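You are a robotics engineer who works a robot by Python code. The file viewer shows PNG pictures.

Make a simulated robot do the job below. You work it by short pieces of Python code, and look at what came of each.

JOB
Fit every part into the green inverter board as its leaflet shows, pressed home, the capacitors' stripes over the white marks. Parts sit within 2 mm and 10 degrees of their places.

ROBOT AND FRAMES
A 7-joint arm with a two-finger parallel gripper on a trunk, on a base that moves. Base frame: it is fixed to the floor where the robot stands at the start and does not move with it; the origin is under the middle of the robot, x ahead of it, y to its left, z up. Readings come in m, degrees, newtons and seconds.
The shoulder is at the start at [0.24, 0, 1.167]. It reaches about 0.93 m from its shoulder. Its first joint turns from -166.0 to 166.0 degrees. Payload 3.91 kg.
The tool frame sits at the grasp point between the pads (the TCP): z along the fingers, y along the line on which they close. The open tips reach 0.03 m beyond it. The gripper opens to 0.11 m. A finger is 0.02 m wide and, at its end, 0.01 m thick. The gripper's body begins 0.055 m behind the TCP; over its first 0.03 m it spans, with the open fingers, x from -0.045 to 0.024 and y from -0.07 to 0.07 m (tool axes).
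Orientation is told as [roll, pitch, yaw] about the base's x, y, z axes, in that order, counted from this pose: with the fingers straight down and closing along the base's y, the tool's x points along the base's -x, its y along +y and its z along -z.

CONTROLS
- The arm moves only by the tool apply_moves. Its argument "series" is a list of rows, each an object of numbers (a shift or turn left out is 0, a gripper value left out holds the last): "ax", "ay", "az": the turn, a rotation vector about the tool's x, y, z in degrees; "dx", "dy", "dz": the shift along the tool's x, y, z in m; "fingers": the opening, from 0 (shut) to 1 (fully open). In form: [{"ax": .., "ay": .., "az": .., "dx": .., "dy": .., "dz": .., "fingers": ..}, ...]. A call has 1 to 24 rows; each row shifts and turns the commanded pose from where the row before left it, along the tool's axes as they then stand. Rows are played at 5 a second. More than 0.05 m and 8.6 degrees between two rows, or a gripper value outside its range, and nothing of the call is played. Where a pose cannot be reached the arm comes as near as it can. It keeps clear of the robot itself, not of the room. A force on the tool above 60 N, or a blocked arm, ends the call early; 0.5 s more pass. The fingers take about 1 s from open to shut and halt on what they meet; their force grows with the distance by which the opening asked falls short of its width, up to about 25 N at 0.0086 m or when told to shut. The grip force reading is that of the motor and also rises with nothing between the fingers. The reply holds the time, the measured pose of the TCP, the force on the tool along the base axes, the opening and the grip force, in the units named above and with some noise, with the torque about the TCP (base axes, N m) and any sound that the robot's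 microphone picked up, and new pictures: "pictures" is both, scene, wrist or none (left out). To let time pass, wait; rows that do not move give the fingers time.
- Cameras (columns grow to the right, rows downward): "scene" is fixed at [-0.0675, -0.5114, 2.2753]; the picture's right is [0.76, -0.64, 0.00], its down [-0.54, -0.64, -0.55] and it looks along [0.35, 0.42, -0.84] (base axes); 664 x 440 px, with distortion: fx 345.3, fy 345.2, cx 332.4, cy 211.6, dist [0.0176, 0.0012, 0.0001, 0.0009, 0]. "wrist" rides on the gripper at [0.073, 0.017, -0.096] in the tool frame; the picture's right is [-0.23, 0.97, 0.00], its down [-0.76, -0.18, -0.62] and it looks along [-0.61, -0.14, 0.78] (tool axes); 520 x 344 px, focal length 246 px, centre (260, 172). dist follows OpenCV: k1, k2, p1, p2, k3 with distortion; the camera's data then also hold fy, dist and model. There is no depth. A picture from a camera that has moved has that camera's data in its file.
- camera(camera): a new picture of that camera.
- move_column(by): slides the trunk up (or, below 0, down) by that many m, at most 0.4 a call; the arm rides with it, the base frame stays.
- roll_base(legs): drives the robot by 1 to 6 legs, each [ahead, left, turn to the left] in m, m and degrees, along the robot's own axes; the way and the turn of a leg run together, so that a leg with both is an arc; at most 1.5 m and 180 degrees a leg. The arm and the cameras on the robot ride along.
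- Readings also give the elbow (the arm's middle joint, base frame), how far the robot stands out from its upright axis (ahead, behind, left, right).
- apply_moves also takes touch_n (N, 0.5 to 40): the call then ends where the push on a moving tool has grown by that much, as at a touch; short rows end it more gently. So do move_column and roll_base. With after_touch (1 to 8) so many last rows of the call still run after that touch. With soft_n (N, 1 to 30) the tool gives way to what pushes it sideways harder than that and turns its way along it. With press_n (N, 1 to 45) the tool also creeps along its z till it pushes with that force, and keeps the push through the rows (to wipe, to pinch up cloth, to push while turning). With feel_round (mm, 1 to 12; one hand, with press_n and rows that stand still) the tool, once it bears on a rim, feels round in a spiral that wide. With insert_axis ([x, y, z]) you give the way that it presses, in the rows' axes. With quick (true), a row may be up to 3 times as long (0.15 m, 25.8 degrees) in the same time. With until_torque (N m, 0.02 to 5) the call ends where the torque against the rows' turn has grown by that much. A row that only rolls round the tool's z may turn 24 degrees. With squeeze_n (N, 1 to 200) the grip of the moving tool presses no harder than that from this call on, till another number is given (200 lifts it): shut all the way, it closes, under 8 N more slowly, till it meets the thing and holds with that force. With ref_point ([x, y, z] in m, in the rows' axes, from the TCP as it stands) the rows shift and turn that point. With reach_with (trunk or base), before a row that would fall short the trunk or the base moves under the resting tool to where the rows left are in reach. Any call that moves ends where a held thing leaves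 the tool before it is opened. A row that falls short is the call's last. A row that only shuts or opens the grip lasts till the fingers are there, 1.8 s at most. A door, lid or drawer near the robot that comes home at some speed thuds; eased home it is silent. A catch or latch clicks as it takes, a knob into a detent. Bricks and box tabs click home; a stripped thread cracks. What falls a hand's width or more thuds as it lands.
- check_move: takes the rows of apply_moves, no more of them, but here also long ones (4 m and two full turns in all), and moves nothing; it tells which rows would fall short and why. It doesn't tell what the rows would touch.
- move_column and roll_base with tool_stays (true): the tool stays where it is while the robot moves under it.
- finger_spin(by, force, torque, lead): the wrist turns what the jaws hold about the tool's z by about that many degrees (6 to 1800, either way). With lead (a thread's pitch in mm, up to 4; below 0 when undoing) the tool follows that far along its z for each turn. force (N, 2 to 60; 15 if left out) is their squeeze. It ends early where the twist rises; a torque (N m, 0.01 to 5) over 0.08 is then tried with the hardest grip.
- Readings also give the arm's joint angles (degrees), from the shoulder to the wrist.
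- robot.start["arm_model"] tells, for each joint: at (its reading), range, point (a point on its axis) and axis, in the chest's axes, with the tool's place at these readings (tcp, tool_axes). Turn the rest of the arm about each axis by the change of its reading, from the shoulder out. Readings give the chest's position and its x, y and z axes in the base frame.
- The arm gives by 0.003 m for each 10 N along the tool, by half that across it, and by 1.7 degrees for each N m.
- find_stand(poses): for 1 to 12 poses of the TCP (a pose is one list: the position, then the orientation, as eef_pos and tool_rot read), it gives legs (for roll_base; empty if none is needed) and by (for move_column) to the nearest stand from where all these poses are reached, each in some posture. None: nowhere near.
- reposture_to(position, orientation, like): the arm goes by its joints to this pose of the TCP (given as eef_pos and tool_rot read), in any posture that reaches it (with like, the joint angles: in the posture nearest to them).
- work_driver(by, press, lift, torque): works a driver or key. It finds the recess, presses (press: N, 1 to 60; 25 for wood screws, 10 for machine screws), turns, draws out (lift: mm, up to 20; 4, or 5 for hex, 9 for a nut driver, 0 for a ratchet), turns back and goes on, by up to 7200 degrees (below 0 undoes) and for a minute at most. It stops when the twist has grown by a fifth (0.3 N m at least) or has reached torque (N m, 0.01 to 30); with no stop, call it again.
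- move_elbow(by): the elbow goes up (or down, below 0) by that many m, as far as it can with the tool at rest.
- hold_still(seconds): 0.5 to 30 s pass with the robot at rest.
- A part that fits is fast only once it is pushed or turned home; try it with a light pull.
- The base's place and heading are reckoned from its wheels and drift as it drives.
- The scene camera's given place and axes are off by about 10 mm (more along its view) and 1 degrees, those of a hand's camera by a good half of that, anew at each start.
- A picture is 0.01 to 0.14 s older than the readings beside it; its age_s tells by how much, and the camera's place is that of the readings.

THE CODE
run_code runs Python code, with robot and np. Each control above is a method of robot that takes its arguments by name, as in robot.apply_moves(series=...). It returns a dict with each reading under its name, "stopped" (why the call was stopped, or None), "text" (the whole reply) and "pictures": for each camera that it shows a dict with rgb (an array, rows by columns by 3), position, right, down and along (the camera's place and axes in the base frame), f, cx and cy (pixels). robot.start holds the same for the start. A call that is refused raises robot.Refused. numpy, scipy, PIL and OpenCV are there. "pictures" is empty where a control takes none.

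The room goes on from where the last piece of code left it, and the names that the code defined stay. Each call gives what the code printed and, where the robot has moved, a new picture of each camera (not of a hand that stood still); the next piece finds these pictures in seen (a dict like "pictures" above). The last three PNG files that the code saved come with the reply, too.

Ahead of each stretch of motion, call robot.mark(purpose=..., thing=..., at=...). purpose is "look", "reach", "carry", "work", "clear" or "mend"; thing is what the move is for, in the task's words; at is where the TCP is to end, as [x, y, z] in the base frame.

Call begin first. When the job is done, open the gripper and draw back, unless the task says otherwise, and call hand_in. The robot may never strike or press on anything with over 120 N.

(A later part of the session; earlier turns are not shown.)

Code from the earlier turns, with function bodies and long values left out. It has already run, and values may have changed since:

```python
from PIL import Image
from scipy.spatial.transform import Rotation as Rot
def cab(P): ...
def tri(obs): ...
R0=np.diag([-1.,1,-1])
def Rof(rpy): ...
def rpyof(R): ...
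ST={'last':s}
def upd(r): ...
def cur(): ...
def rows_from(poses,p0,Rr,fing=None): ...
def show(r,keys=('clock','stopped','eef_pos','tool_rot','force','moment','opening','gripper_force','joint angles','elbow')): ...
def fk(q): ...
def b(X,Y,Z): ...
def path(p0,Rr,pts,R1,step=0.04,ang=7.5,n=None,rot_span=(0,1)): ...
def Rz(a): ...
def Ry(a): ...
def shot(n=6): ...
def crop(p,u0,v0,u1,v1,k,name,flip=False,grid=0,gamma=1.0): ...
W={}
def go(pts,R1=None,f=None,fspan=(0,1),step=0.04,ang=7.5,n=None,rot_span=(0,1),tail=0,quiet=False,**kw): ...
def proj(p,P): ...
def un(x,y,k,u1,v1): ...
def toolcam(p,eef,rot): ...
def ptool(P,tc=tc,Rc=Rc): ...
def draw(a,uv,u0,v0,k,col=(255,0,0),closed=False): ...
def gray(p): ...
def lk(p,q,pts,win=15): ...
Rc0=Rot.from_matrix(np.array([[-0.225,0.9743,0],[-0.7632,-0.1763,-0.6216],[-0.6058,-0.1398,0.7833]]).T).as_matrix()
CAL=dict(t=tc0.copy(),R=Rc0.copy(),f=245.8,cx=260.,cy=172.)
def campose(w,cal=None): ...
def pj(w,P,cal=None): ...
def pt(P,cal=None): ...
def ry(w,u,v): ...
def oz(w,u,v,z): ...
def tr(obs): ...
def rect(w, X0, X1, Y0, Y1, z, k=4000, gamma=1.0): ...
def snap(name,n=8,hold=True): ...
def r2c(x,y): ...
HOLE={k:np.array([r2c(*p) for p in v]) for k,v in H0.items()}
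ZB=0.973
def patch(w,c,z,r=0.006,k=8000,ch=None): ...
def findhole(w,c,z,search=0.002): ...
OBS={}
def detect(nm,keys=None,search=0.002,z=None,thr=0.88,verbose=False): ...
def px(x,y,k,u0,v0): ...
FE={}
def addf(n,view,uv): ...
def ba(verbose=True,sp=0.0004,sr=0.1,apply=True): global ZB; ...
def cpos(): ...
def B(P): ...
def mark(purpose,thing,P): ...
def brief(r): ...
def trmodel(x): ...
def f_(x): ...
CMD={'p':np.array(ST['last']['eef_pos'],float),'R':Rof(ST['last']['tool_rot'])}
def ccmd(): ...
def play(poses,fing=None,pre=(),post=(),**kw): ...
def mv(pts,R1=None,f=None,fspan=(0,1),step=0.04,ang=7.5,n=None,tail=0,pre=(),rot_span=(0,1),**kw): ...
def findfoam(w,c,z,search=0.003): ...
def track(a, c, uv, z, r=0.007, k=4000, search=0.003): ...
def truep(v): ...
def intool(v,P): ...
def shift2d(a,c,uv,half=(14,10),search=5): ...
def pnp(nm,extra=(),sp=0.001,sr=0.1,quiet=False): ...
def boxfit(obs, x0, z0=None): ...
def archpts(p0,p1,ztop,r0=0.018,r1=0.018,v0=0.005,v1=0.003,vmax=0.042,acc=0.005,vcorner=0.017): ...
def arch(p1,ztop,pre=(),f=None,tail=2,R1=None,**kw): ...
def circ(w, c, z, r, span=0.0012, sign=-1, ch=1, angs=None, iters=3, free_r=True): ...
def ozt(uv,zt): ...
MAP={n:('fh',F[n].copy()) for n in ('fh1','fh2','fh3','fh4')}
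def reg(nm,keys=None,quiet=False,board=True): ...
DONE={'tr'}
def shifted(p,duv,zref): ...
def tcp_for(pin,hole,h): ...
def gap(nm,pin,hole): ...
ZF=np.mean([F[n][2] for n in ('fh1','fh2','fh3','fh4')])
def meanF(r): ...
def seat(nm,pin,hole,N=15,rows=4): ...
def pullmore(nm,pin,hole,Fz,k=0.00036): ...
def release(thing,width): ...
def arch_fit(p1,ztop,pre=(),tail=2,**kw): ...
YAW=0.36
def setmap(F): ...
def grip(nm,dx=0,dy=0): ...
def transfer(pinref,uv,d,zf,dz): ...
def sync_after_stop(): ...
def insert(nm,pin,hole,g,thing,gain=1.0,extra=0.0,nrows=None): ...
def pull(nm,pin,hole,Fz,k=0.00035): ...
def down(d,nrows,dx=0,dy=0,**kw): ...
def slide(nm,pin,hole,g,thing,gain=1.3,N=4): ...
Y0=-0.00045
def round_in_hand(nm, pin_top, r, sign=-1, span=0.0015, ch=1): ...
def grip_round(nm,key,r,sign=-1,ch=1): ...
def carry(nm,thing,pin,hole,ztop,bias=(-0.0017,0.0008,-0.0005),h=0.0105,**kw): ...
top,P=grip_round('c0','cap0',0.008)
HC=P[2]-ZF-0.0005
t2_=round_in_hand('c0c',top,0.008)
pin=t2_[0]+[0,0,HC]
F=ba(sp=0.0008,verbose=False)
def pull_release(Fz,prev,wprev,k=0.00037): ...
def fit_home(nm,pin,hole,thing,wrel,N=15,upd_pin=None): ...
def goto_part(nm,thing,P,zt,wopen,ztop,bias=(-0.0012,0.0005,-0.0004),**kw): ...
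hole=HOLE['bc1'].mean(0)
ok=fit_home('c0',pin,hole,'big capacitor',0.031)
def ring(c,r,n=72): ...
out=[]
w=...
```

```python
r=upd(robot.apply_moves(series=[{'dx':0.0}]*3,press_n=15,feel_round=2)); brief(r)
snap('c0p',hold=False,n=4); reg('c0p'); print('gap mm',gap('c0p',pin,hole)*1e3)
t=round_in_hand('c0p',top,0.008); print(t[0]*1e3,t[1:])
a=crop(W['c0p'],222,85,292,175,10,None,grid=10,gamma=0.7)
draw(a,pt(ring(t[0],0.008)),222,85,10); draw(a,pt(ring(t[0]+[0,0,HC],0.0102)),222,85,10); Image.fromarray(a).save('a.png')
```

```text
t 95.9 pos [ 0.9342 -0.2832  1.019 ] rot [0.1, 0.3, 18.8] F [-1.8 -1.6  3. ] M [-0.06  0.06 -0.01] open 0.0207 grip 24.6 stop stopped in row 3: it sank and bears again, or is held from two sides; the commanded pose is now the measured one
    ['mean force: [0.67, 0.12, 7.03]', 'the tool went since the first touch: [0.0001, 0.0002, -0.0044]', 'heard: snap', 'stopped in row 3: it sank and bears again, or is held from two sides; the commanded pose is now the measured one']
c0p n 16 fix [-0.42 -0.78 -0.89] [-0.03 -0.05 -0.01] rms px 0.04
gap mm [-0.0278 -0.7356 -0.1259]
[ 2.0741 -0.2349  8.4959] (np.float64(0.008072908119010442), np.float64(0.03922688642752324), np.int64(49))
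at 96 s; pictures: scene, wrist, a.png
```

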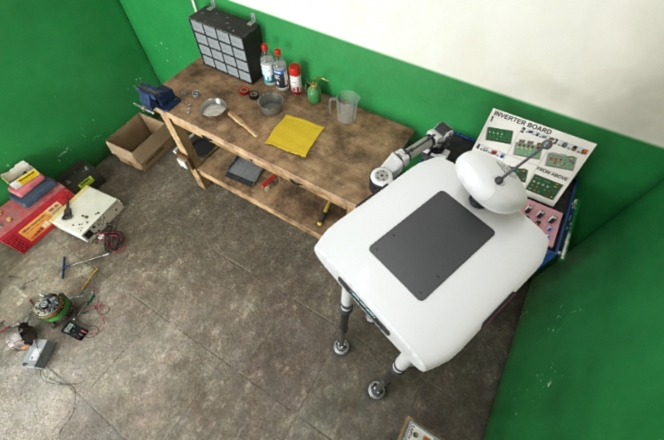

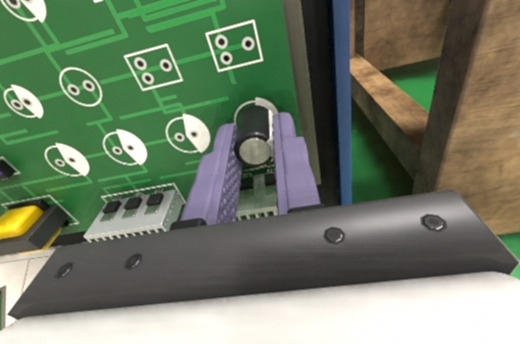

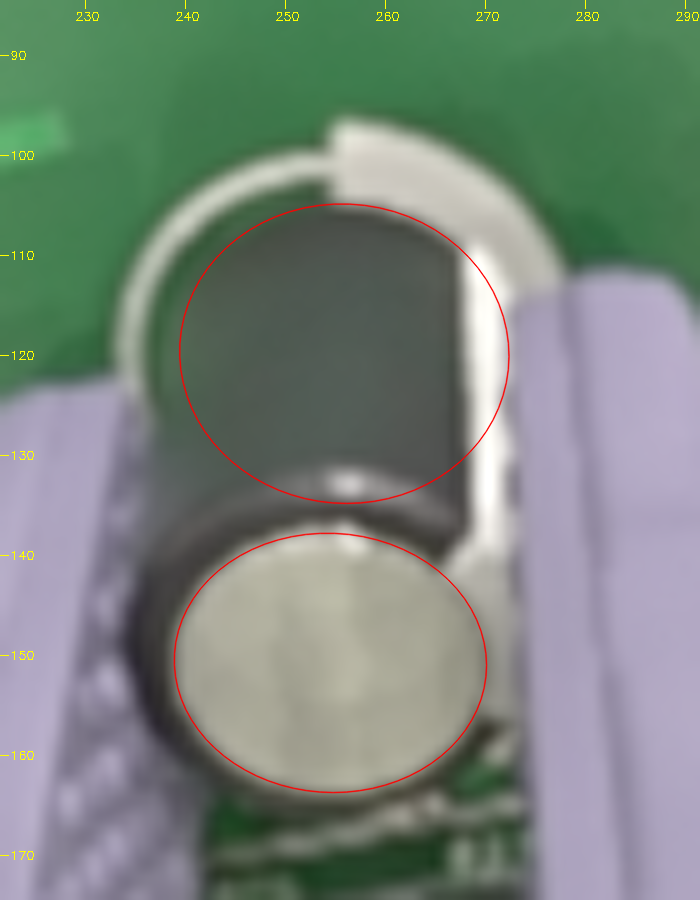

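```python
def rebase():
    CMD['p']=np.array(ST['last']['eef_pos'],float); CMD['R']=Rof(ST['last']['tool_rot'])
RW=Rz(18.9+0.2)@R0
rebase()
ok=pull_release(3.0,'big capacitor',0.031)
if ok:
    DONE.add('bc1')
    w=goto_part('c1','big capacitor',MAP['cap1'][1],1.014,0.031,1.064,R1=RW,bias=(-0.0005,0.0,-0.0004))
    for i,dy in enumerate((0.005,-0.005)): print(findfoam(w,P[:2]+[0,dy],ZF),P)
    crop(w,170,70,400,200,6,'a.png',grid=20,gamma=0.8)
```

```text
pull [(2.5, np.float64(-6.73))] rise mm 1.5 CHECK
at 97 s; pictures: scene, wrist
```

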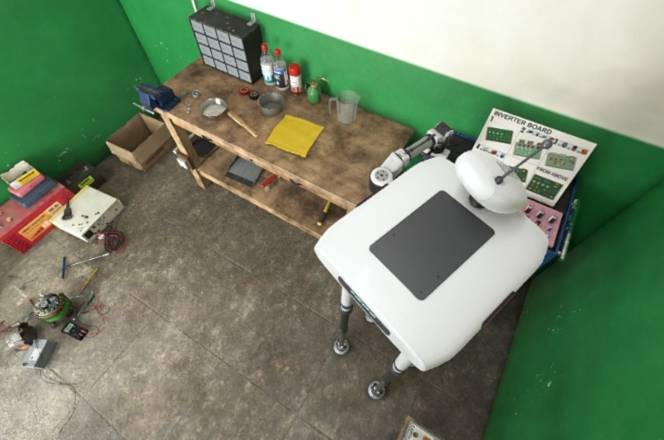

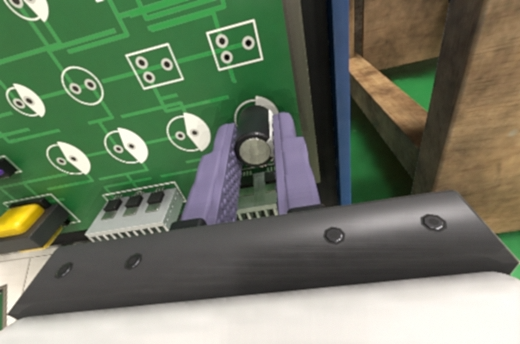

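```python
print(ST['last']['text'])
snap('c0q',hold=False,n=4); reg('c0q'); print('gap mm',gap('c0q',pin,hole)*1e3)
t=round_in_hand('c0q',top,0.008); print(t[0]*1e3,t[1:])
a=crop(W['c0q'],222,85,292,175,10,None,grid=10,gamma=0.7)
draw(a,pt(ring(t[0],0.008)),222,85,10); draw(a,pt(ring(t[0]+[0,0,HC],0.0102)),222,85,10); Image.fromarray(a).save('a.png')
```

```text
clock: 96.7
eef_pos: [0.9745, 0.0328, 1.0205]
tool_rot: [0.2, 0.2, 18.8]
force: [-0.7, -0.1, -6.8]
mean force: [-0.61, -0.75, -6.73]
moment: [-0.03, 0.02, -0.01]
opening: 0.0207
gripper_force: 24.1
joint angles: [-103.5, 92.4, 83.5, 108.4, -94.2, -95.6, -23.6]
elbow: [0.6143, 0.029, 1.1898]
joints allow a turn about the tool's z of: [190.0, -150.0]
trunk travel left (down, up): [-0.685, -0.003]
robot x, y, heading: [0.4258, -0.3287, 0.7]
stands out: [0.598, 0.34, 0.432, 0.34]
chest position: [0.569, -0.3289, 1.1702]
chest axes: [[1.0, 0.0067, -0.0003], [-0.0067, 1.0, -0.0002], [0.0003, 0.0002, 1.0]]
c0q n 16 fix [ 1.18  0.58 -0.39] [-0.02 -0.04  0.01] rms px 0.05
gap mm [-0.0349 -0.7322 -2.1172]
[ 2.0696 -0.2381  8.4959] (np.float64(0.008079503406535304), np.float64(0.04315389786540766), np.int64(49))
at 97 s; pictures: a.png
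```

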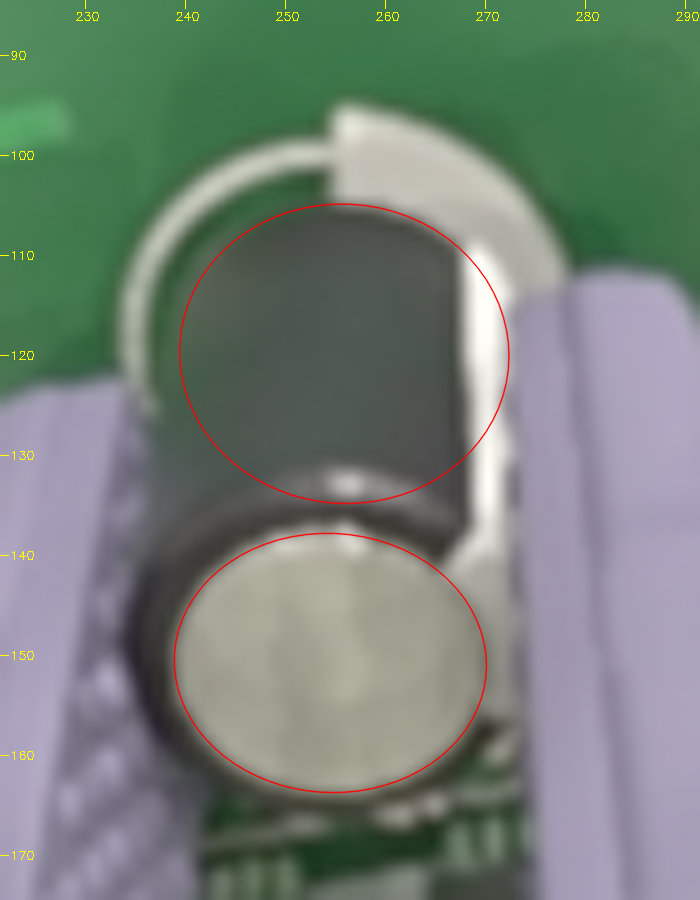

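```python
def boxedges(c,dims,z0,yaw=YAW):
    dx,dy,h=dims; R=Rz(yaw); C=lambda sx,sy,t: np.r_[c[:2],z0]+R@[sx*dx/2,sy*dy/2,t*h]
    loops=[[C(-1,1,t),C(-1,-1,t),C(1,-1,t),C(1,1,t),C(-1,1,t)] for t in (0,1)]
    loops+=[[C(sx,sy,0),C(sx,sy,1)] for sx in(-1,1) for sy in(-1,1)]
    return [np.array(l) for l in loops]
def overlay(v,box,k,items,gamma=0.8):
    u0,v0,u1,v1=box; a=crop(W[v],u0,v0,u1,v1,k,None,grid=20,gamma=gamma)
    for L in items: draw(a,pj(W[v],L),u0,v0,k)
    return a
hsbox=lambda k: boxedges(HOLE[k][1]+[0.0078,0],(0.0143,0.060,0.0335),ZB)
modc=HOLE['mod'][[0,2]].mean(0)
modbox=boxedges(modc,(0.0107,0.045,0.0071),ZB)+boxedges(modc,(0.002,0.0457,0.0334),ZB)
Image.fromarray(overlay('mc',(350,120,520,215),8,hsbox('hs2'))).save('a.png')
Image.fromarray(overlay('c0c',(0,130,200,245),7,hsbox('hs2')+modbox)).save('b.png')
Image.fromarray(overlay('h2c',(330,40,520,150),7,hsbox('hs1'))).save('c.png')
```

```text
at 97 s; pictures: a.png, b.png, c.png
```

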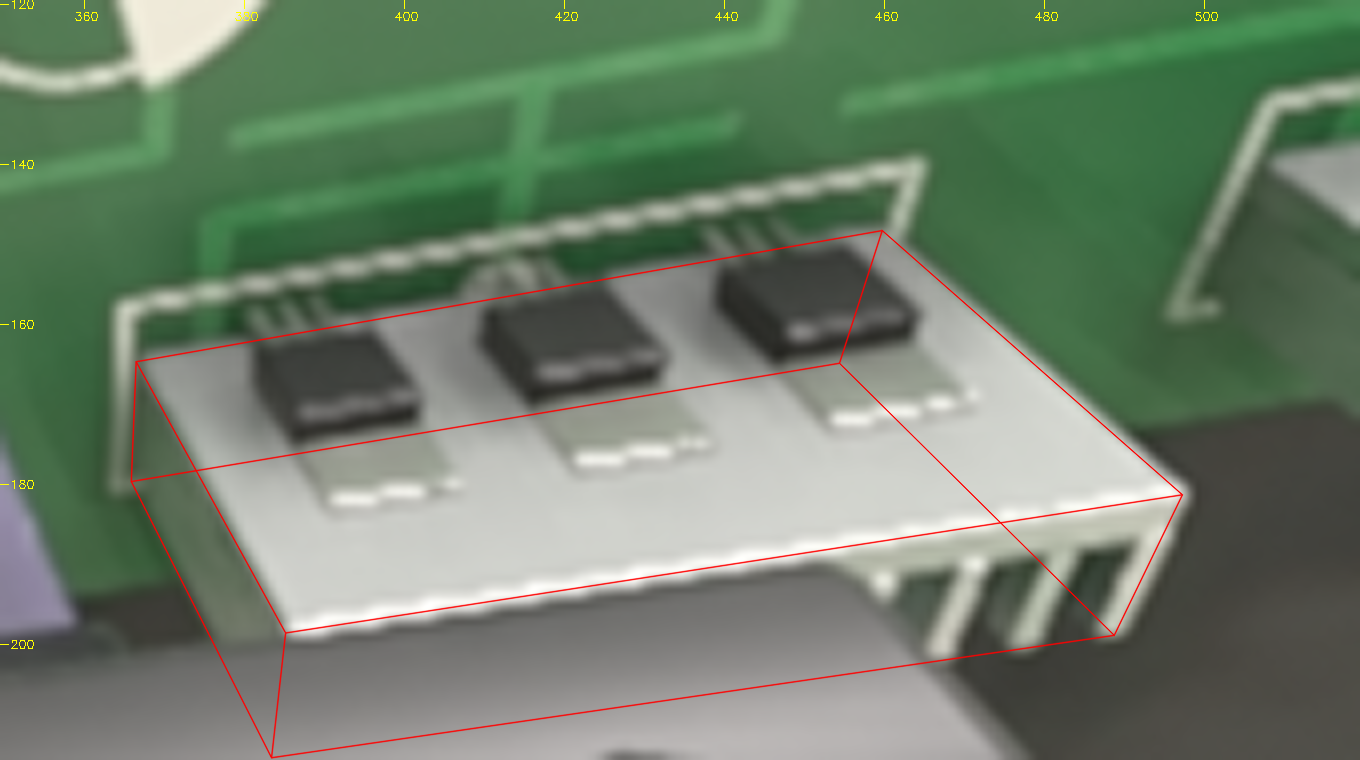

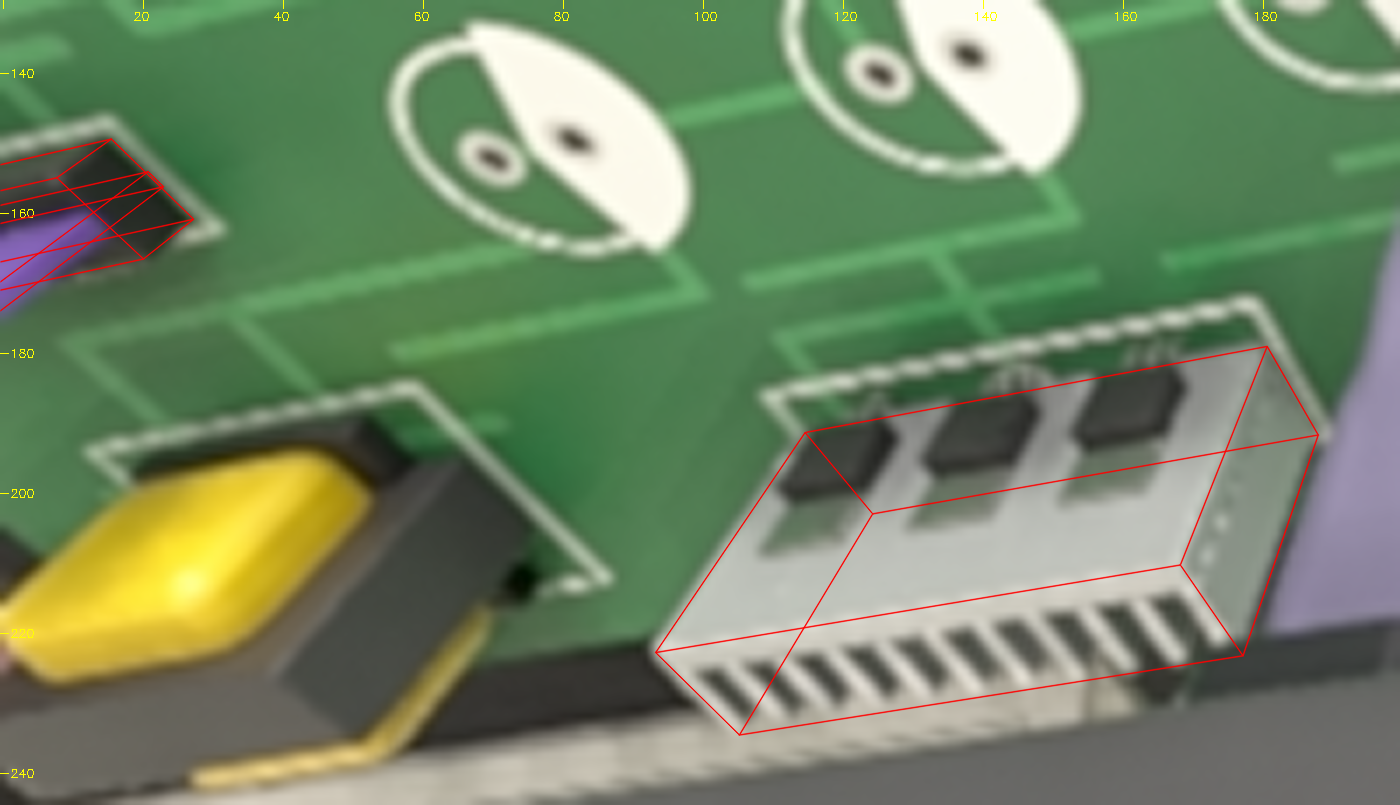

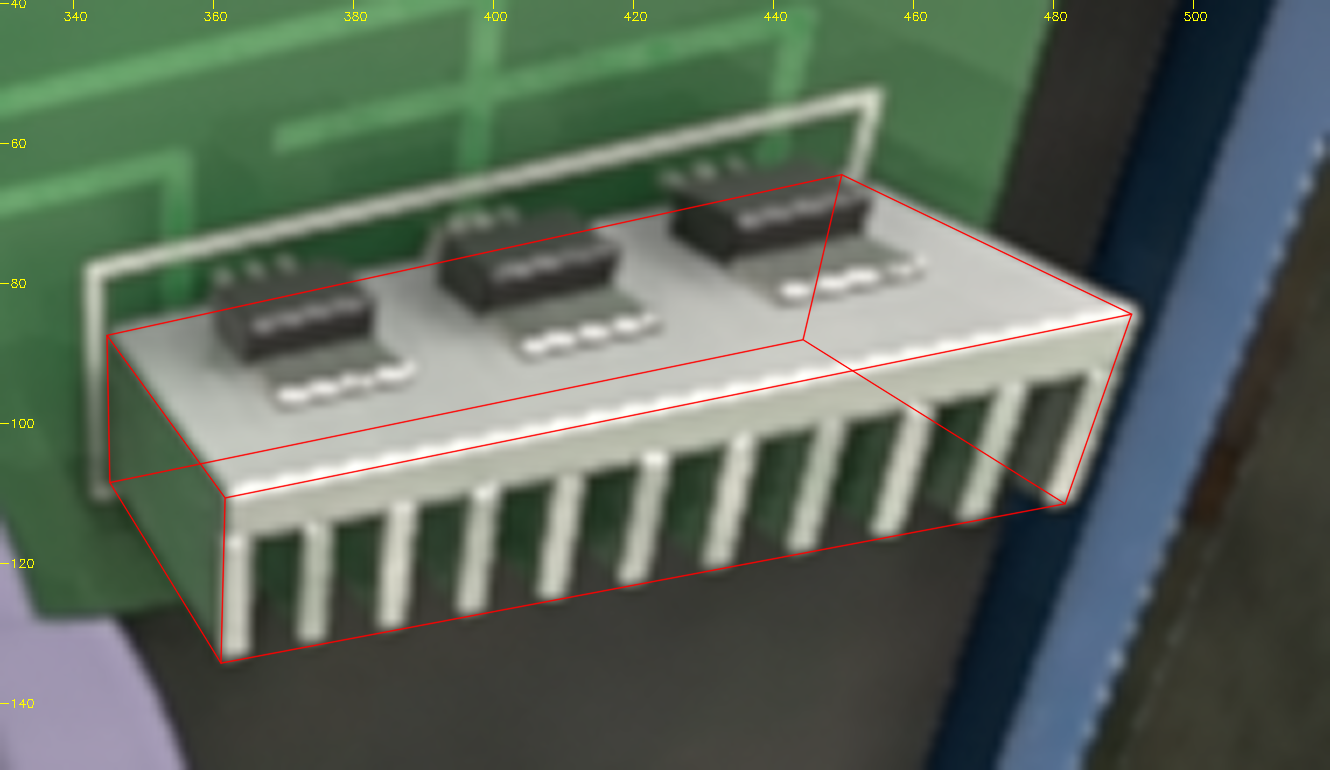

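```python
mark('mend','big capacitor',cpos()-[0,0,0.002])
r=upd(robot.apply_moves(series=[{'dx':0.0}]*5,press_n=15)); brief(r)
snap('c0p',hold=False,n=3); reg('c0p'); print('gap mm',gap('c0p',pin,hole)*1e3)
t=round_in_hand('c0p',top,0.008); print(t[0]*1e3,t[1:])
```

```text
t 97.9 pos [ 0.9337 -0.2847  1.0177] rot [0.1, -0.1, 18.8] F [-0.5  0.3 13.7] M [-0.06  0.1  -0.05] open 0.0207 grip 24.9 stop None
    ['mean force: [-0.49, -0.44, 10.21]']
c0p n 16 fix [-0.16  0.64  0.32] [ 0.04 -0.01  0.01] rms px 0.04
gap mm [-0.0374 -0.6916 -0.0202]
[ 2.072  -0.2197  8.4959] (np.float64(0.008095997048624242), np.float64(0.0511628795475446), np.int64(49))
at 98 s; pictures: scene, wrist
```

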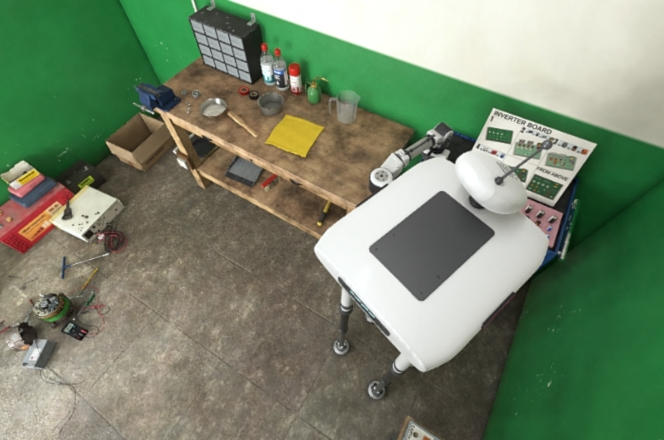

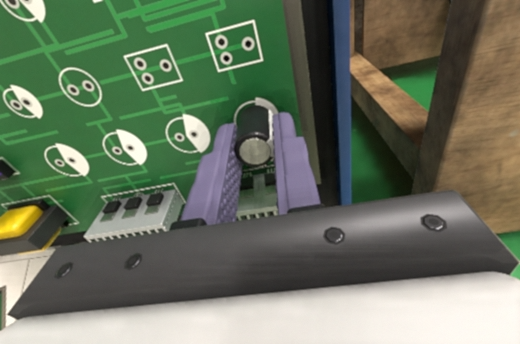

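```python
def lightpull(Fz):
    z0=cpos()[2]; d=max(Fz-1,0)*0.00029
    rows=[{'dz':-d*0.6},{'dz':-d*0.4}]+[{'dz':-0.0005}]*12
    r=upd(robot.apply_moves(series=rows,touch_n=float(Fz+1.8))); brief(r)
    rise=cpos()[2]-z0; print('  rise mm',round(rise*1e3,2))
    return bool(r['stopped']),rise
mark('work','big capacitor',cpos())
st,rise=lightpull(13.7)
snap('c0q',hold=False,n=2); reg('c0q'); print('gap mm',gap('c0q',pin,hole)*1e3)
```

```text
t 101.1 pos [ 0.9338 -0.2846  1.0178] rot [0.0, 0.2, 18.8] F [-1.8 -1.7 -2.5] M [-0.08  0.09 -0.01] open 0.0207 grip 25.6 stop None
  rise mm 0.1
c0q n 16 fix [-0.15  0.72  0.24] [-0.01 -0.13 -0.02] rms px 0.04
gap mm [-0.039  -0.7322 -0.0497]
at 101 s; pictures: scene, wrist
```

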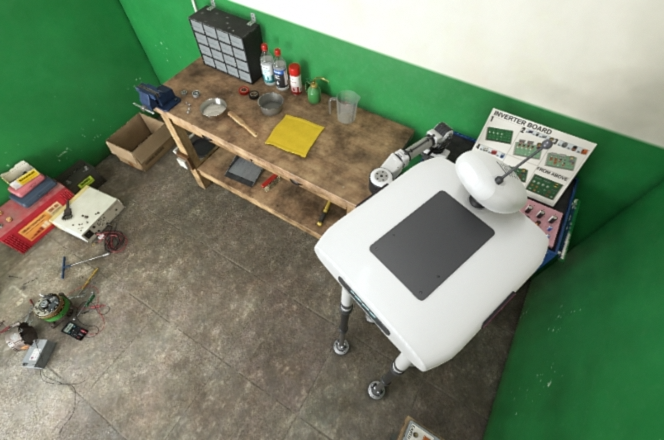

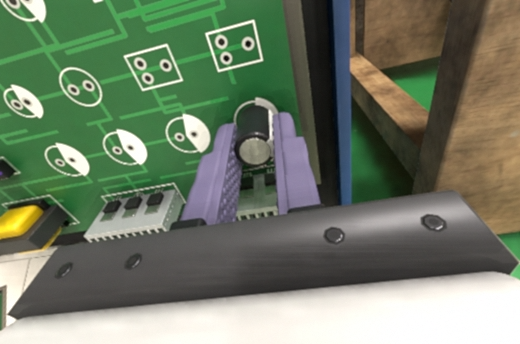

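```python
c=ccmd(); CMD['p']=B([c[0],c[1],cpos()[2]+0.0013])
r=play([],pre=release('big capacitor',0.031))
DONE.add('bc1')
w=goto_part('c1','big capacitor',MAP['cap1'][1],1.014,0.031,1.064,R1=RW,bias=(-0.0005,0.0,-0.0004))
for i,dy in enumerate((0.005,-0.005)): print(findfoam(w,P[:2]+[0,dy],ZF),P)
crop(w,170,70,400,200,6,'a.png',grid=20,gamma=0.8)
```

```text
t 101.9 pos [ 0.9339 -0.2813  1.0188] rot [0.4, -0.3, 19.0] F [ 0.1 -0.9  0. ] M [ 0.02 -0.01 -0.03] open 0.0306 grip 0.0 stop None
    ['mean force: [-0.28, -1.43, -1.41]']
    err mm [-0.3  1.9 -0.3]
t 106.6 pos [ 0.9416 -0.7436  1.0131] rot [0.0, -0.4, 19.0] F [ 0.4 -0.3  0.1] M [-0.02 -0.    0.01] open 0.0306 grip 0.1 stop None
    ['mean force: [0.04, -0.17, -0.71]']
    err mm [ 0.   0.3 -1.3]
c1a n 11 fix [-0.01 -0.38  0.72] [-0.   -0.16 -0.06] rms px 0.22
  feats ['fh1', 'fh2', 'fh3', 'fh4', 'cap1', 'cap2', 'cap3', 'fh5', 'fh7', 'fm1', 'fm2'] true-cmd [ 0.  -0.  -0.6]
(array([ 0.9409, -0.6896,  0.9709]), array([346.2395, 103.1605]), np.float64(0.9462584512708316)) [ 0.9409 -0.6946  1.0053]
(array([ 0.9411, -0.6997,  0.9709]), array([328.8146, 106.9583]), np.float64(0.9614463430671224)) [ 0.9409 -0.6946  1.0053]
at 107 s; pictures: scene, wrist, a.png
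```

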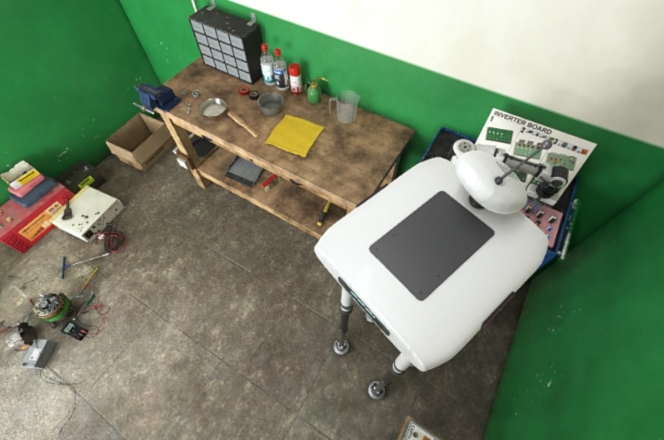

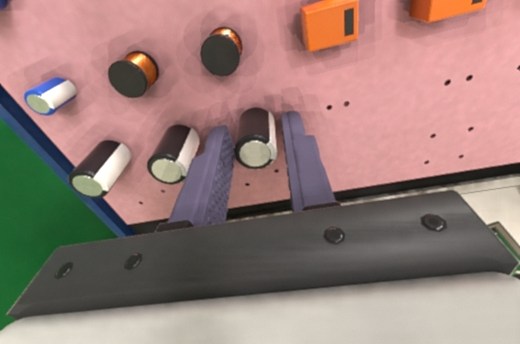

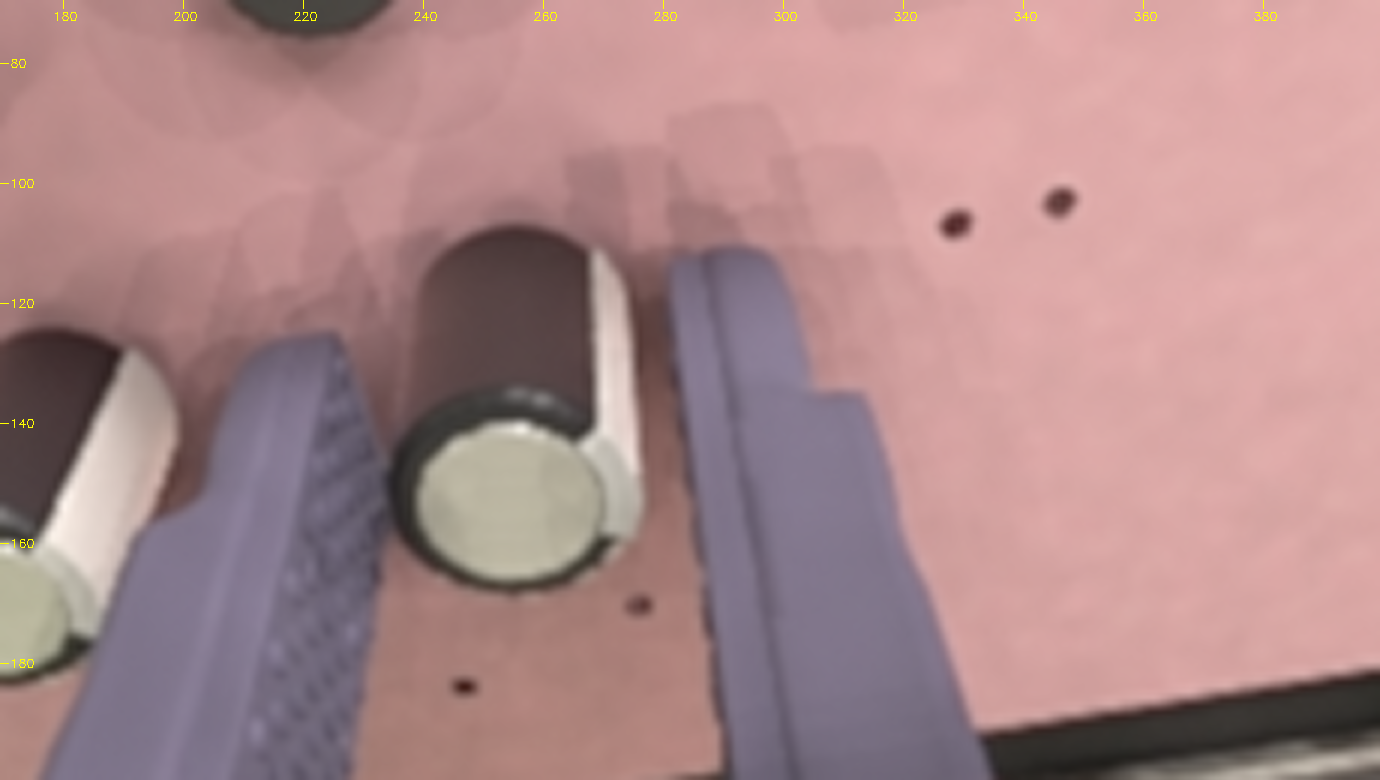

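```python
for i,dy in enumerate((0.005,-0.005)): MAP['fc0%d'%i]=('fh',findfoam(w,P[:2]+[0,dy],ZF)[0])
def align(nm,pinf,hole,thing,hgap=0.0080):
    pin=pinf(nm+'c'); g=gap(nm+'c',pin,hole); print('  gap',(g*1e3).round(2))
    for t in range(3):
        if np.hypot(g[0],g[1])<(0.0003 if t==0 else 0.00055): break
        dz=min(g[2]+hgap,0.0); gain=1.0 if t==0 else 0.8
        p1=CMD['p']+B([g[0]*gain,g[1]*gain,dz*0.4]); p2=CMD['p']+B([g[0]*gain,g[1]*gain,dz])
        play([(p1,CMD['R']),(p2,CMD['R'])],post=[{'dx':0.0}])
        snap(nm+'d',hold=False,n=4); reg(nm+'d',quiet=True); g=gap(nm+'d',pin,hole); print('  gap',(g*1e3).round(2))
    return pin,g
def press_in(nm,pin,hole,g,thing,N=13):
    mark('work',thing,ccmd()+g)
    rows=[{'dx':0.0}]*6
    r=upd(robot.apply_moves(series=rows,press_n=N)); brief(r); heard='snap' in r['text']
    snap(nm+'p',hold=False,n=3); reg(nm+'p',quiet=True); g=gap(nm+'p',pin,hole); print('  pressed gap',(g*1e3).round(2),'snap',heard)
    return heard,g
def pull_check(nm,pin,hole):
    Fz=ST['last']['force'][2]; z0=cpos()[2]; d=(Fz+2.8)*0.00031
    r=upd(robot.apply_moves(series=[{'dz':-d*0.6},{'dz':-d*0.4},{'dx':0.0},{'dx':0.0}])); f=meanF(r)[2]; log=[(round(d*1e3,1),float(f))]; held=f<-1.5
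    for t in range(3):
        if held or cpos()[2]-z0>0.001: break
        d2=(f+3.2)*(0.00036 if t==0 else 0.00033)
        r=upd(robot.apply_moves(series=[{'dz':-d2},{'dx':0.0},{'dx':0.0}])); f=meanF(r)[2]; log.append((round(d2*1e3,1),float(f))); held=f<-1.5
    snap(nm+'q',hold=False,n=1); reg(nm+'q',quiet=True); g=gap(nm+'q',pin,hole)
    c=ccmd(); CMD['p']=B([c[0],c[1],cpos()[2]+0.0005-f*0.0003])
    print('  pull',log,'gap',(g*1e3).round(2),'held',held)
    return held,g
def finish(nm,pin,hole,g,thing,wrel,N=13):
    heard,g1=press_in(nm,pin,hole,g,thing,N)
    if not heard or g1[2]<-0.0009: print('NOT HOME'); return False
    held,g2=pull_check(nm,pin,hole)
    if not held or g2[2]<g1[2]-0.0003: print('CHECK'); return False
    play([],pre=release(thing,wrel)); print('DONE',nm); return True
top,P=grip_round('c1','cap1',0.008)
pin=top+[0,0,HC]; hole=HOLE['bc2'].mean(0)
w=carry('c1','big capacitor',pin,hole,1.074,r0=0.025,r1=0.022,bias=(0,0,-0.0003),h=0.010)
pinf=lambda v: round_in_hand(v,top,0.008)[0]+[0,-0.0001,HC]
pin,g=align('c1',pinf,hole,'big capacitor')
ok=finish('c1',pin,hole,g,'big capacitor',0.031)
if ok:
    DONE.add('bc2')
    w=goto_part('c2','big capacitor',MAP['cap2'][1],1.014,0.031,1.064,bias=(-0.0003,0.0,-0.0004))
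```

```text
top in tool [ 0.71 -0.46  8.32] r 8.12
t 107.4 pos [ 0.9417 -0.7443  1.0154] rot [0.0, -0.4, 19.0] F [0.3 1.1 1.5] M [-0.   -0.01 -0.01] open 0.0206 grip 24.6 stop None
    ['mean force: [-0.25, -0.18, 0.66]']
    err mm [ 0.1 -0.3  1. ]
c1g n 11 fix [-0.09  0.11 -0.78] [ 0.04 -0.21 -0.01] rms px 0.21
  gripped: top [ 0.73 -0.1   9.12] r 8.18 moved [-0.09  0.13  0.  ]
t 112.3 pos [ 0.933  -0.3294  1.0291] rot [0.0, -0.4, 19.0] F [-0.1 -0.1  0.1] M [-0.02  0.02 -0.02] open 0.0206 grip 25.0 stop None
    ['mean force: [0.25, -0.12, -0.78]']
    err mm [0.4 1.3 0.2]
c1c n 16 fix [-0.07 -0.63 -0.22] [ 0.03  0.   -0.14] rms px 0.03
  true-cmd [ 0.4  0.6 -0. ]
  gap [ -0.62  -0.5  -10.26]
t 113.1 pos [ 0.9324 -0.3323  1.0269] rot [0.0, -0.4, 19.0] F [-0.2  0.3 -0.7] M [-0.01 -0.03 -0.02] open 0.0206 grip 25.3 stop None
    err mm [ 0.5 -1.2  0.2]
  gap [-0.2   1.2  -8.74]
t 113.8 pos [ 0.9312 -0.3301  1.0268] rot [0.0, -0.4, 19.0] F [-0.1  1.4 -0.1] M [ 0.04  0.03 -0.01] open 0.0206 grip 25.2 stop None
    err mm [-0.6  0.1  0.9]
  gap [ 0.88 -0.81 -8.56]
t 114.5 pos [ 0.9334 -0.3305  1.0269] rot [0.0, -0.4, 19.0] F [ 0.3 -0.2 -0.4] M [-0.03  0.01  0.01] open 0.0206 grip 24.9 stop None
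    err mm [0.9 0.3 1.5]
  gap [ 0.07  0.55 -7.92]
t 115.9 pos [ 0.9326 -0.3317  1.0189] rot [0.1, -0.6, 18.8] F [ 0.  -0.5 10. ] M [-0.03  0.02 -0.03] open 0.0206 grip 25.1 stop None
    ['mean force: [-0.19, -0.2, 5.78]', 'heard: snap']
  pressed gap [ 0.03  0.07 -0.37] snap True
  pull [(4.0, 3.82), (np.float64(2.5), -0.39), (np.float64(0.9), -2.66)] gap [ 0.03  0.11 -0.42] held True
t 120.2 pos [ 0.9318 -0.3308  1.0227] rot [0.4, -0.4, 19.0] F [-0.2 -0.3  0.4] M [-0.01 -0.01  0.  ] open 0.0305 grip 0.2 stop None
    ['mean force: [-0.21, 0.17, 0.05]']
    err mm [-0.7  0.1  2.4]
DONE c1
t 125.5 pos [ 0.9407 -0.7951  1.0145] rot [0.1, -0.5, 19.0] F [-0.1  0.3  0.1] M [-0.02 -0.   -0.03] open 0.0305 grip 0.0 stop None
    ['mean force: [-0.1, 0.04, -0.06]']
    err mm [-1.  -1.2  0.1]
c2a n 7 fix [ 1.08  0.51 -0.71] [-0.07 -0.19  0.03] rms px 0.17
  feats ['fh4', 'cap2', 'cap3', 'fh5', 'fh6', 'fc00', 'fc01'] true-cmd [ 0.1 -0.7 -0.6]
at 126 s; pictures: scene, wrist
```

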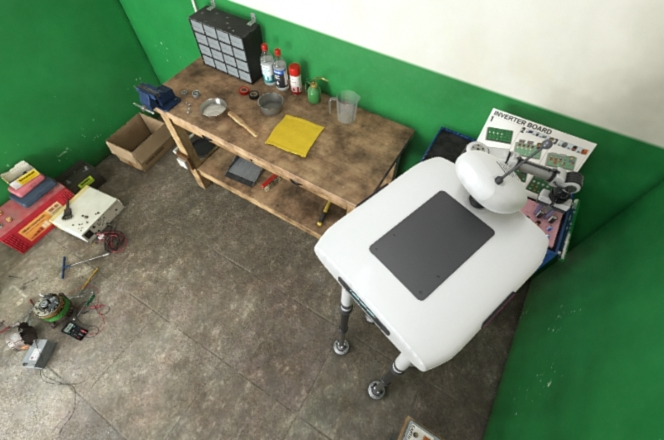

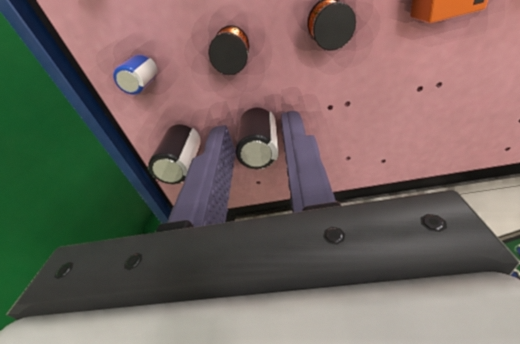

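```python
def align(nm,pinf,hole,thing,hgap=0.0080):
    pin=pinf(nm+'c'); g=gap(nm+'c',pin,hole); print('  gap',(g*1e3).round(2))
    for t in range(3):
        if np.hypot(g[0],g[1])<(0.0005 if t==0 else 0.0008): break
        dz=min(g[2]+hgap,0.0); cx,cy=g[0],g[1]
        rev=(cy<0) if t==0 else (cy*ST['lastdy']<0)
        if rev: cy=np.sign(cy)*max(abs(cy)-0.0007,0.0001) if abs(cy)>0.0005 else 0.0
        ST['lastdy']=cy if cy!=0 else (1 if t==0 else ST['lastdy'])
        p1=CMD['p']+B([cx,cy,dz*0.4]); p2=CMD['p']+B([cx,cy,dz])
        play([(p1,CMD['R']),(p2,CMD['R'])],post=[{'dx':0.0}])
        snap(nm+'d',hold=False,n=4); reg(nm+'d',quiet=True); g=gap(nm+'d',pin,hole); print('  cmd',np.round([cx*1e3,cy*1e3],2),'gap',(g*1e3).round(2))
    return pin,g
def pull_check(nm,pin,hole,N=13):
    z0=cpos()[2]; d=(N+3)*0.00034
    r=upd(robot.apply_moves(series=[{'dz':-d*0.6},{'dz':-d*0.4},{'dx':0.0},{'dx':0.0}])); f=meanF(r)[2]; log=[(round(d*1e3,1),float(f))]; held=f<-1.5
    for t in range(3):
        if held or cpos()[2]-z0>0.001: break
        d2=(f+3.0)*(0.00045 if t==0 else 0.00036)
        r=upd(robot.apply_moves(series=[{'dz':-d2},{'dx':0.0},{'dx':0.0}])); f=meanF(r)[2]; log.append((round(float(d2)*1e3,1),float(f))); held=f<-1.5
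    snap(nm+'q',hold=False,n=1); reg(nm+'q',quiet=True); g=gap(nm+'q',pin,hole)
    c=ccmd(); CMD['p']=B([c[0],c[1],cpos()[2]+0.0005-f*0.0003])
    print('  pull',log,'gap',(g*1e3).round(2),'held',held)
    return held,g
def addholes(name,P,offs,v):
    for i,o in enumerate(offs):
        h=findfoam(W[v],np.array(P[:2])+o,ZF,0.0015)
        if h is not None and h[2]>0.9: MAP['%s%d'%(name,i)]=('fh',h[0]); print('  foam hole',name,i,h[0].round(4))
addholes('fc1',P,[(0,0.005),(0,-0.005)],'c2a')
top,P=grip_round('c2','cap2',0.008)
pin=top+[0,0,HC]; hole=HOLE['bc3'].mean(0)
w=carry('c2','big capacitor',pin,hole,1.074,r0=0.025,r1=0.022,bias=(0.0002,0.0012,-0.0003),h=0.010)
pin,g=align('c2',pinf,hole,'big capacitor')
ok=finish('c2',pin,hole,g,'big capacitor',0.031)
if ok:
    DONE.add('bc3')
    w=goto_part('c3','big capacitor',MAP['cap3'][1],1.014,0.031,1.064,bias=(0,-0.0004,-0.0005))
```

```text
foam hole fc1 0 [ 0.9413 -0.7395  0.9709]
  foam hole fc1 1 [ 0.9415 -0.7497  0.9709]
  top in tool [0.53 0.07 8.29] r 8.09
t 126.3 pos [ 0.9407 -0.7951  1.0144] rot [0.1, -0.5, 19.0] F [-0.5 -0.2  1. ] M [0.01 0.04 0.02] open 0.0205 grip 24.6 stop None
    ['mean force: [-0.22, -0.15, -0.1]']
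    err mm [-1.  -1.2  0. ]
c2g n 8 fix [ 1.13  0.35 -0.74] [ 0.02 -0.12  0.07] rms px 0.15
  gripped: top [ 0.52 -0.19  8.17] r 8.09 moved [ 0.01 -0.55  0.  ]
t 131.0 pos [ 0.9326 -0.3769  1.0279] rot [0.1, -0.5, 19.0] F [ 0.1  0.1 -0.3] M [-0.03  0.   -0.01] open 0.0205 grip 24.7 stop None
    ['mean force: [0.1, 0.18, -0.16]']
    err mm [ 0.2  0.8 -0.1]
c2c n 14 fix [-0.27 -0.65  0.81] [-0.03  0.05 -0.05] rms px 0.06
  true-cmd [-0.1  0.2  0.7]
  gap [ -0.01   1.09 -11.04]
t 131.9 pos [ 0.9315 -0.3771  1.0256] rot [0.1, -0.5, 19.0] F [1.3 0.1 0.4] M [-0.    0.02  0.02] open 0.0205 grip 24.8 stop None
    err mm [-0.9 -0.4  0.7]
  cmd [-0.01  1.09] gap [ 0.21  0.17 -7.89]
t 133.3 pos [ 0.9312 -0.3774  1.0176] rot [0.1, -0.7, 18.9] F [ 1.2 -1.6 12.6] M [-0.03 -0.04 -0.02] open 0.0205 grip 24.7 stop None
    ['mean force: [0.77, -0.18, 6.13]', 'heard: snap']
  pressed gap [ 0.11 -0.32 -0.5 ] snap True
  pull [(5.4, 2.83), (2.6, -1.74)] gap [ 0.13 -0.33 -0.5 ] held True
t 136.7 pos [ 0.9319 -0.3757  1.0192] rot [0.0, -0.8, 19.0] F [ 1.4  0.7 -0.3] M [0.   0.   0.02] open 0.0304 grip 0.0 stop None
    ['mean force: [-0.03, -0.24, 0.09]']
    err mm [-0.5  0.9  0.5]
DONE c2
t 141.4 pos [ 0.9413 -0.8452  1.0172] rot [0.1, -0.3, 19.0] F [ 0.3 -1.   0.2] M [ 0.02 -0.01  0.02] open 0.0304 grip 0.0 stop None
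    ['mean force: [-0.12, 0.13, 0.27]']
    err mm [-0.4 -1.6  2.7]
c3a n 6 fix [-0.88  1.81 -1.58] [-0.    0.02  0.16] rms px 0.24
  feats ['cap3', 'fh5', 'fh6', 'fh7', 'fc10', 'fc11'] true-cmd [-1.3  0.2  1.1]
at 141 s; pictures: scene, wrist
```

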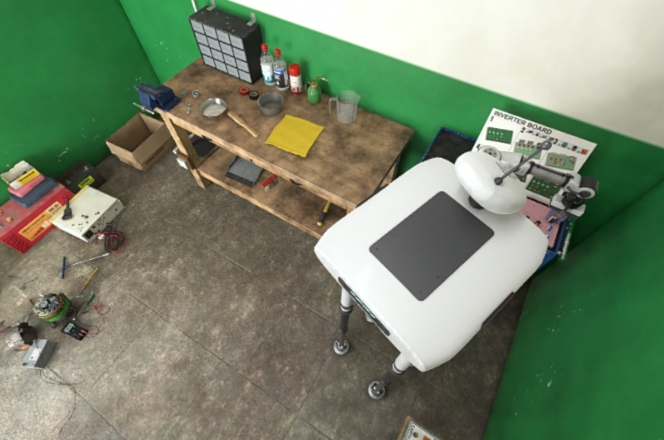

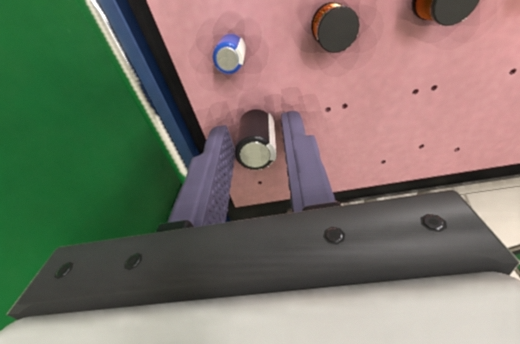

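```python
def topz(P0,r,views,sign=-1,ch=1,span=0.002):
    P=np.array(P0,float)
    for it in range(2):
        obs=[]
        for v in views:
            uv=pj(W[v],P)[0]
            if not(12<uv[0]<508 and 12<uv[1]<215): continue
            c=circ(W[v],P,P[2],r,span=span,sign=sign,ch=ch,iters=4)
            if c is not None and c[2]<0.12: obs.append((W[v],*pj(W[v],c[0])[0]))
        if len(obs)<2: return None
        P,res=tr(obs)
    return P,res.round(2)
for k,vs in [('bc1',['c0q','c1c','c1p','c2c','c2p']),('bc2',['c1q','c2c','c2p'])]:
    print(k,topz(np.r_[HOLE[k].mean(0),ZB+0.0338],0.008,vs),HOLE[k].mean(0),ZB)
for v in ('c0a','c1a','c2a','c3a','ma'):
    for n,uv in W[v]['feat'].items(): addf(n,v,uv)
for n,vs in dict(cap0=['c0a','ma'],cap1=['c1a'],cap2=['c2a']).items(): pass
for v in list(OBS):
    if v not in ('o3','t1b','t2','t3','t4','t5','t6','h1a','h1b','h1c','h2a','h2c','mc','c0c','c1c','c2c','ma'): OBS.pop(v)
F=ba(sp=0.0008,verbose=False); setmap(F); print(ZB,CAL['t'],Rot.from_matrix(CAL['R']@Rc0.T).as_rotvec(degrees=True))
print({n:F[n].round(4).tolist() for n in F if n[0]=='f' or n[:3]=='cap'})
```

```text
bc1 (array([ 0.9317, -0.2842,  1.0095]), array([0.13, 0.02, 0.11, 0.16, 0.11])) [ 0.9316 -0.2849] 0.9756560944449887
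bc2 (array([ 0.9321, -0.331 ,  1.0093]), array([0.11, 0.06, 0.1 ])) [ 0.9318 -0.3307] 0.9756560944449887
0.9755098671807196 [ 0.0706  0.0193 -0.096 ] [ 0.6763 -0.3504 -0.0146]
{'fh1': [0.9756, -0.6134, 0.9712], 'fh2': [0.9755, -0.6354, 0.9713], 'foamc2': [1.0129, -0.5687, 0.9708], 'cap0': [0.941, -0.6946, 1.0053], 'cap1': [0.9413, -0.7446, 1.0054], 'cap2': [0.9417, -0.7948, 1.0052], 'fh3': [0.9975, -0.6133, 0.9712], 'fh4': [0.9976, -0.6353, 0.9713], 'fh5': [0.9826, -0.7393, 0.9709], 'cap3': [0.942, -0.8451, 1.0051], 'fh6': [0.9901, -0.7154, 0.9714], 'fm1': [0.9408, -0.6234, 0.9708], 'fm2': [0.9407, -0.6345, 0.9711], 'fh7': [0.9904, -0.7635, 0.9714]}
at 141 s; pictures: none, as the robot has not moved
```

```python
ZF=0.9712
for n in MAP:
    if MAP[n][0]=='fh' and n not in F: MAP[n][1][2]=ZF
for v in ('c1a','c2a','c3a'): 
    if 'fix' not in W[v]: reg(v)
for n,P0 in dict(ia=(0.8955,-0.749,0.990),ib=(0.896,-0.799,0.990)).items():
    print(n,topz(P0,0.008,['o3','t1b','c0a','c1a','c2a','c3a'],sign=1,ch=0,span=0.003))
Pi=topz((0.8955,-0.749,0.990),0.008,['o3','t1b','c0a','c1a','c2a'],sign=1,ch=0,span=0.003)[0]
print(circ(W['c1a'],Pi,Pi[2],0.008,sign=1,ch=0))
Image.fromarray(np.vstack([crop(W['c0a'],0,0,260,125,6,None,grid=20,gamma=0.8),crop(W['ma'],20,10,280+20,130,6,None,grid=20,gamma=0.8)[:,:1560]])).save('a.png')
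Image.fromarray(np.hstack([crop(W['c1a'],15,60,90,130,8,None,grid=20),crop(W['c2a'],100,40,175,110,8,None,grid=20),crop(W['c3a'],195,20,270,90,8,None,grid=20)])).save('b.png')
crop(W['o3'],0,22,160,68,10,'c.png',grid=10)
```

```text
ia (array([ 0.8953, -0.7501,  0.9904]), array([0.09, 0.06, 0.1 , 0.06]))
ib (array([ 0.8956, -0.7972,  0.9905]), array([0.04, 0.07, 0.17, 0.12, 0.13]))
(array([ 0.8954, -0.75  ,  0.9904]), np.float64(0.008891757536963097), np.float64(0.05808119111149791), np.int64(59))
at 141 s; pictures: a.png, b.png, c.png
```

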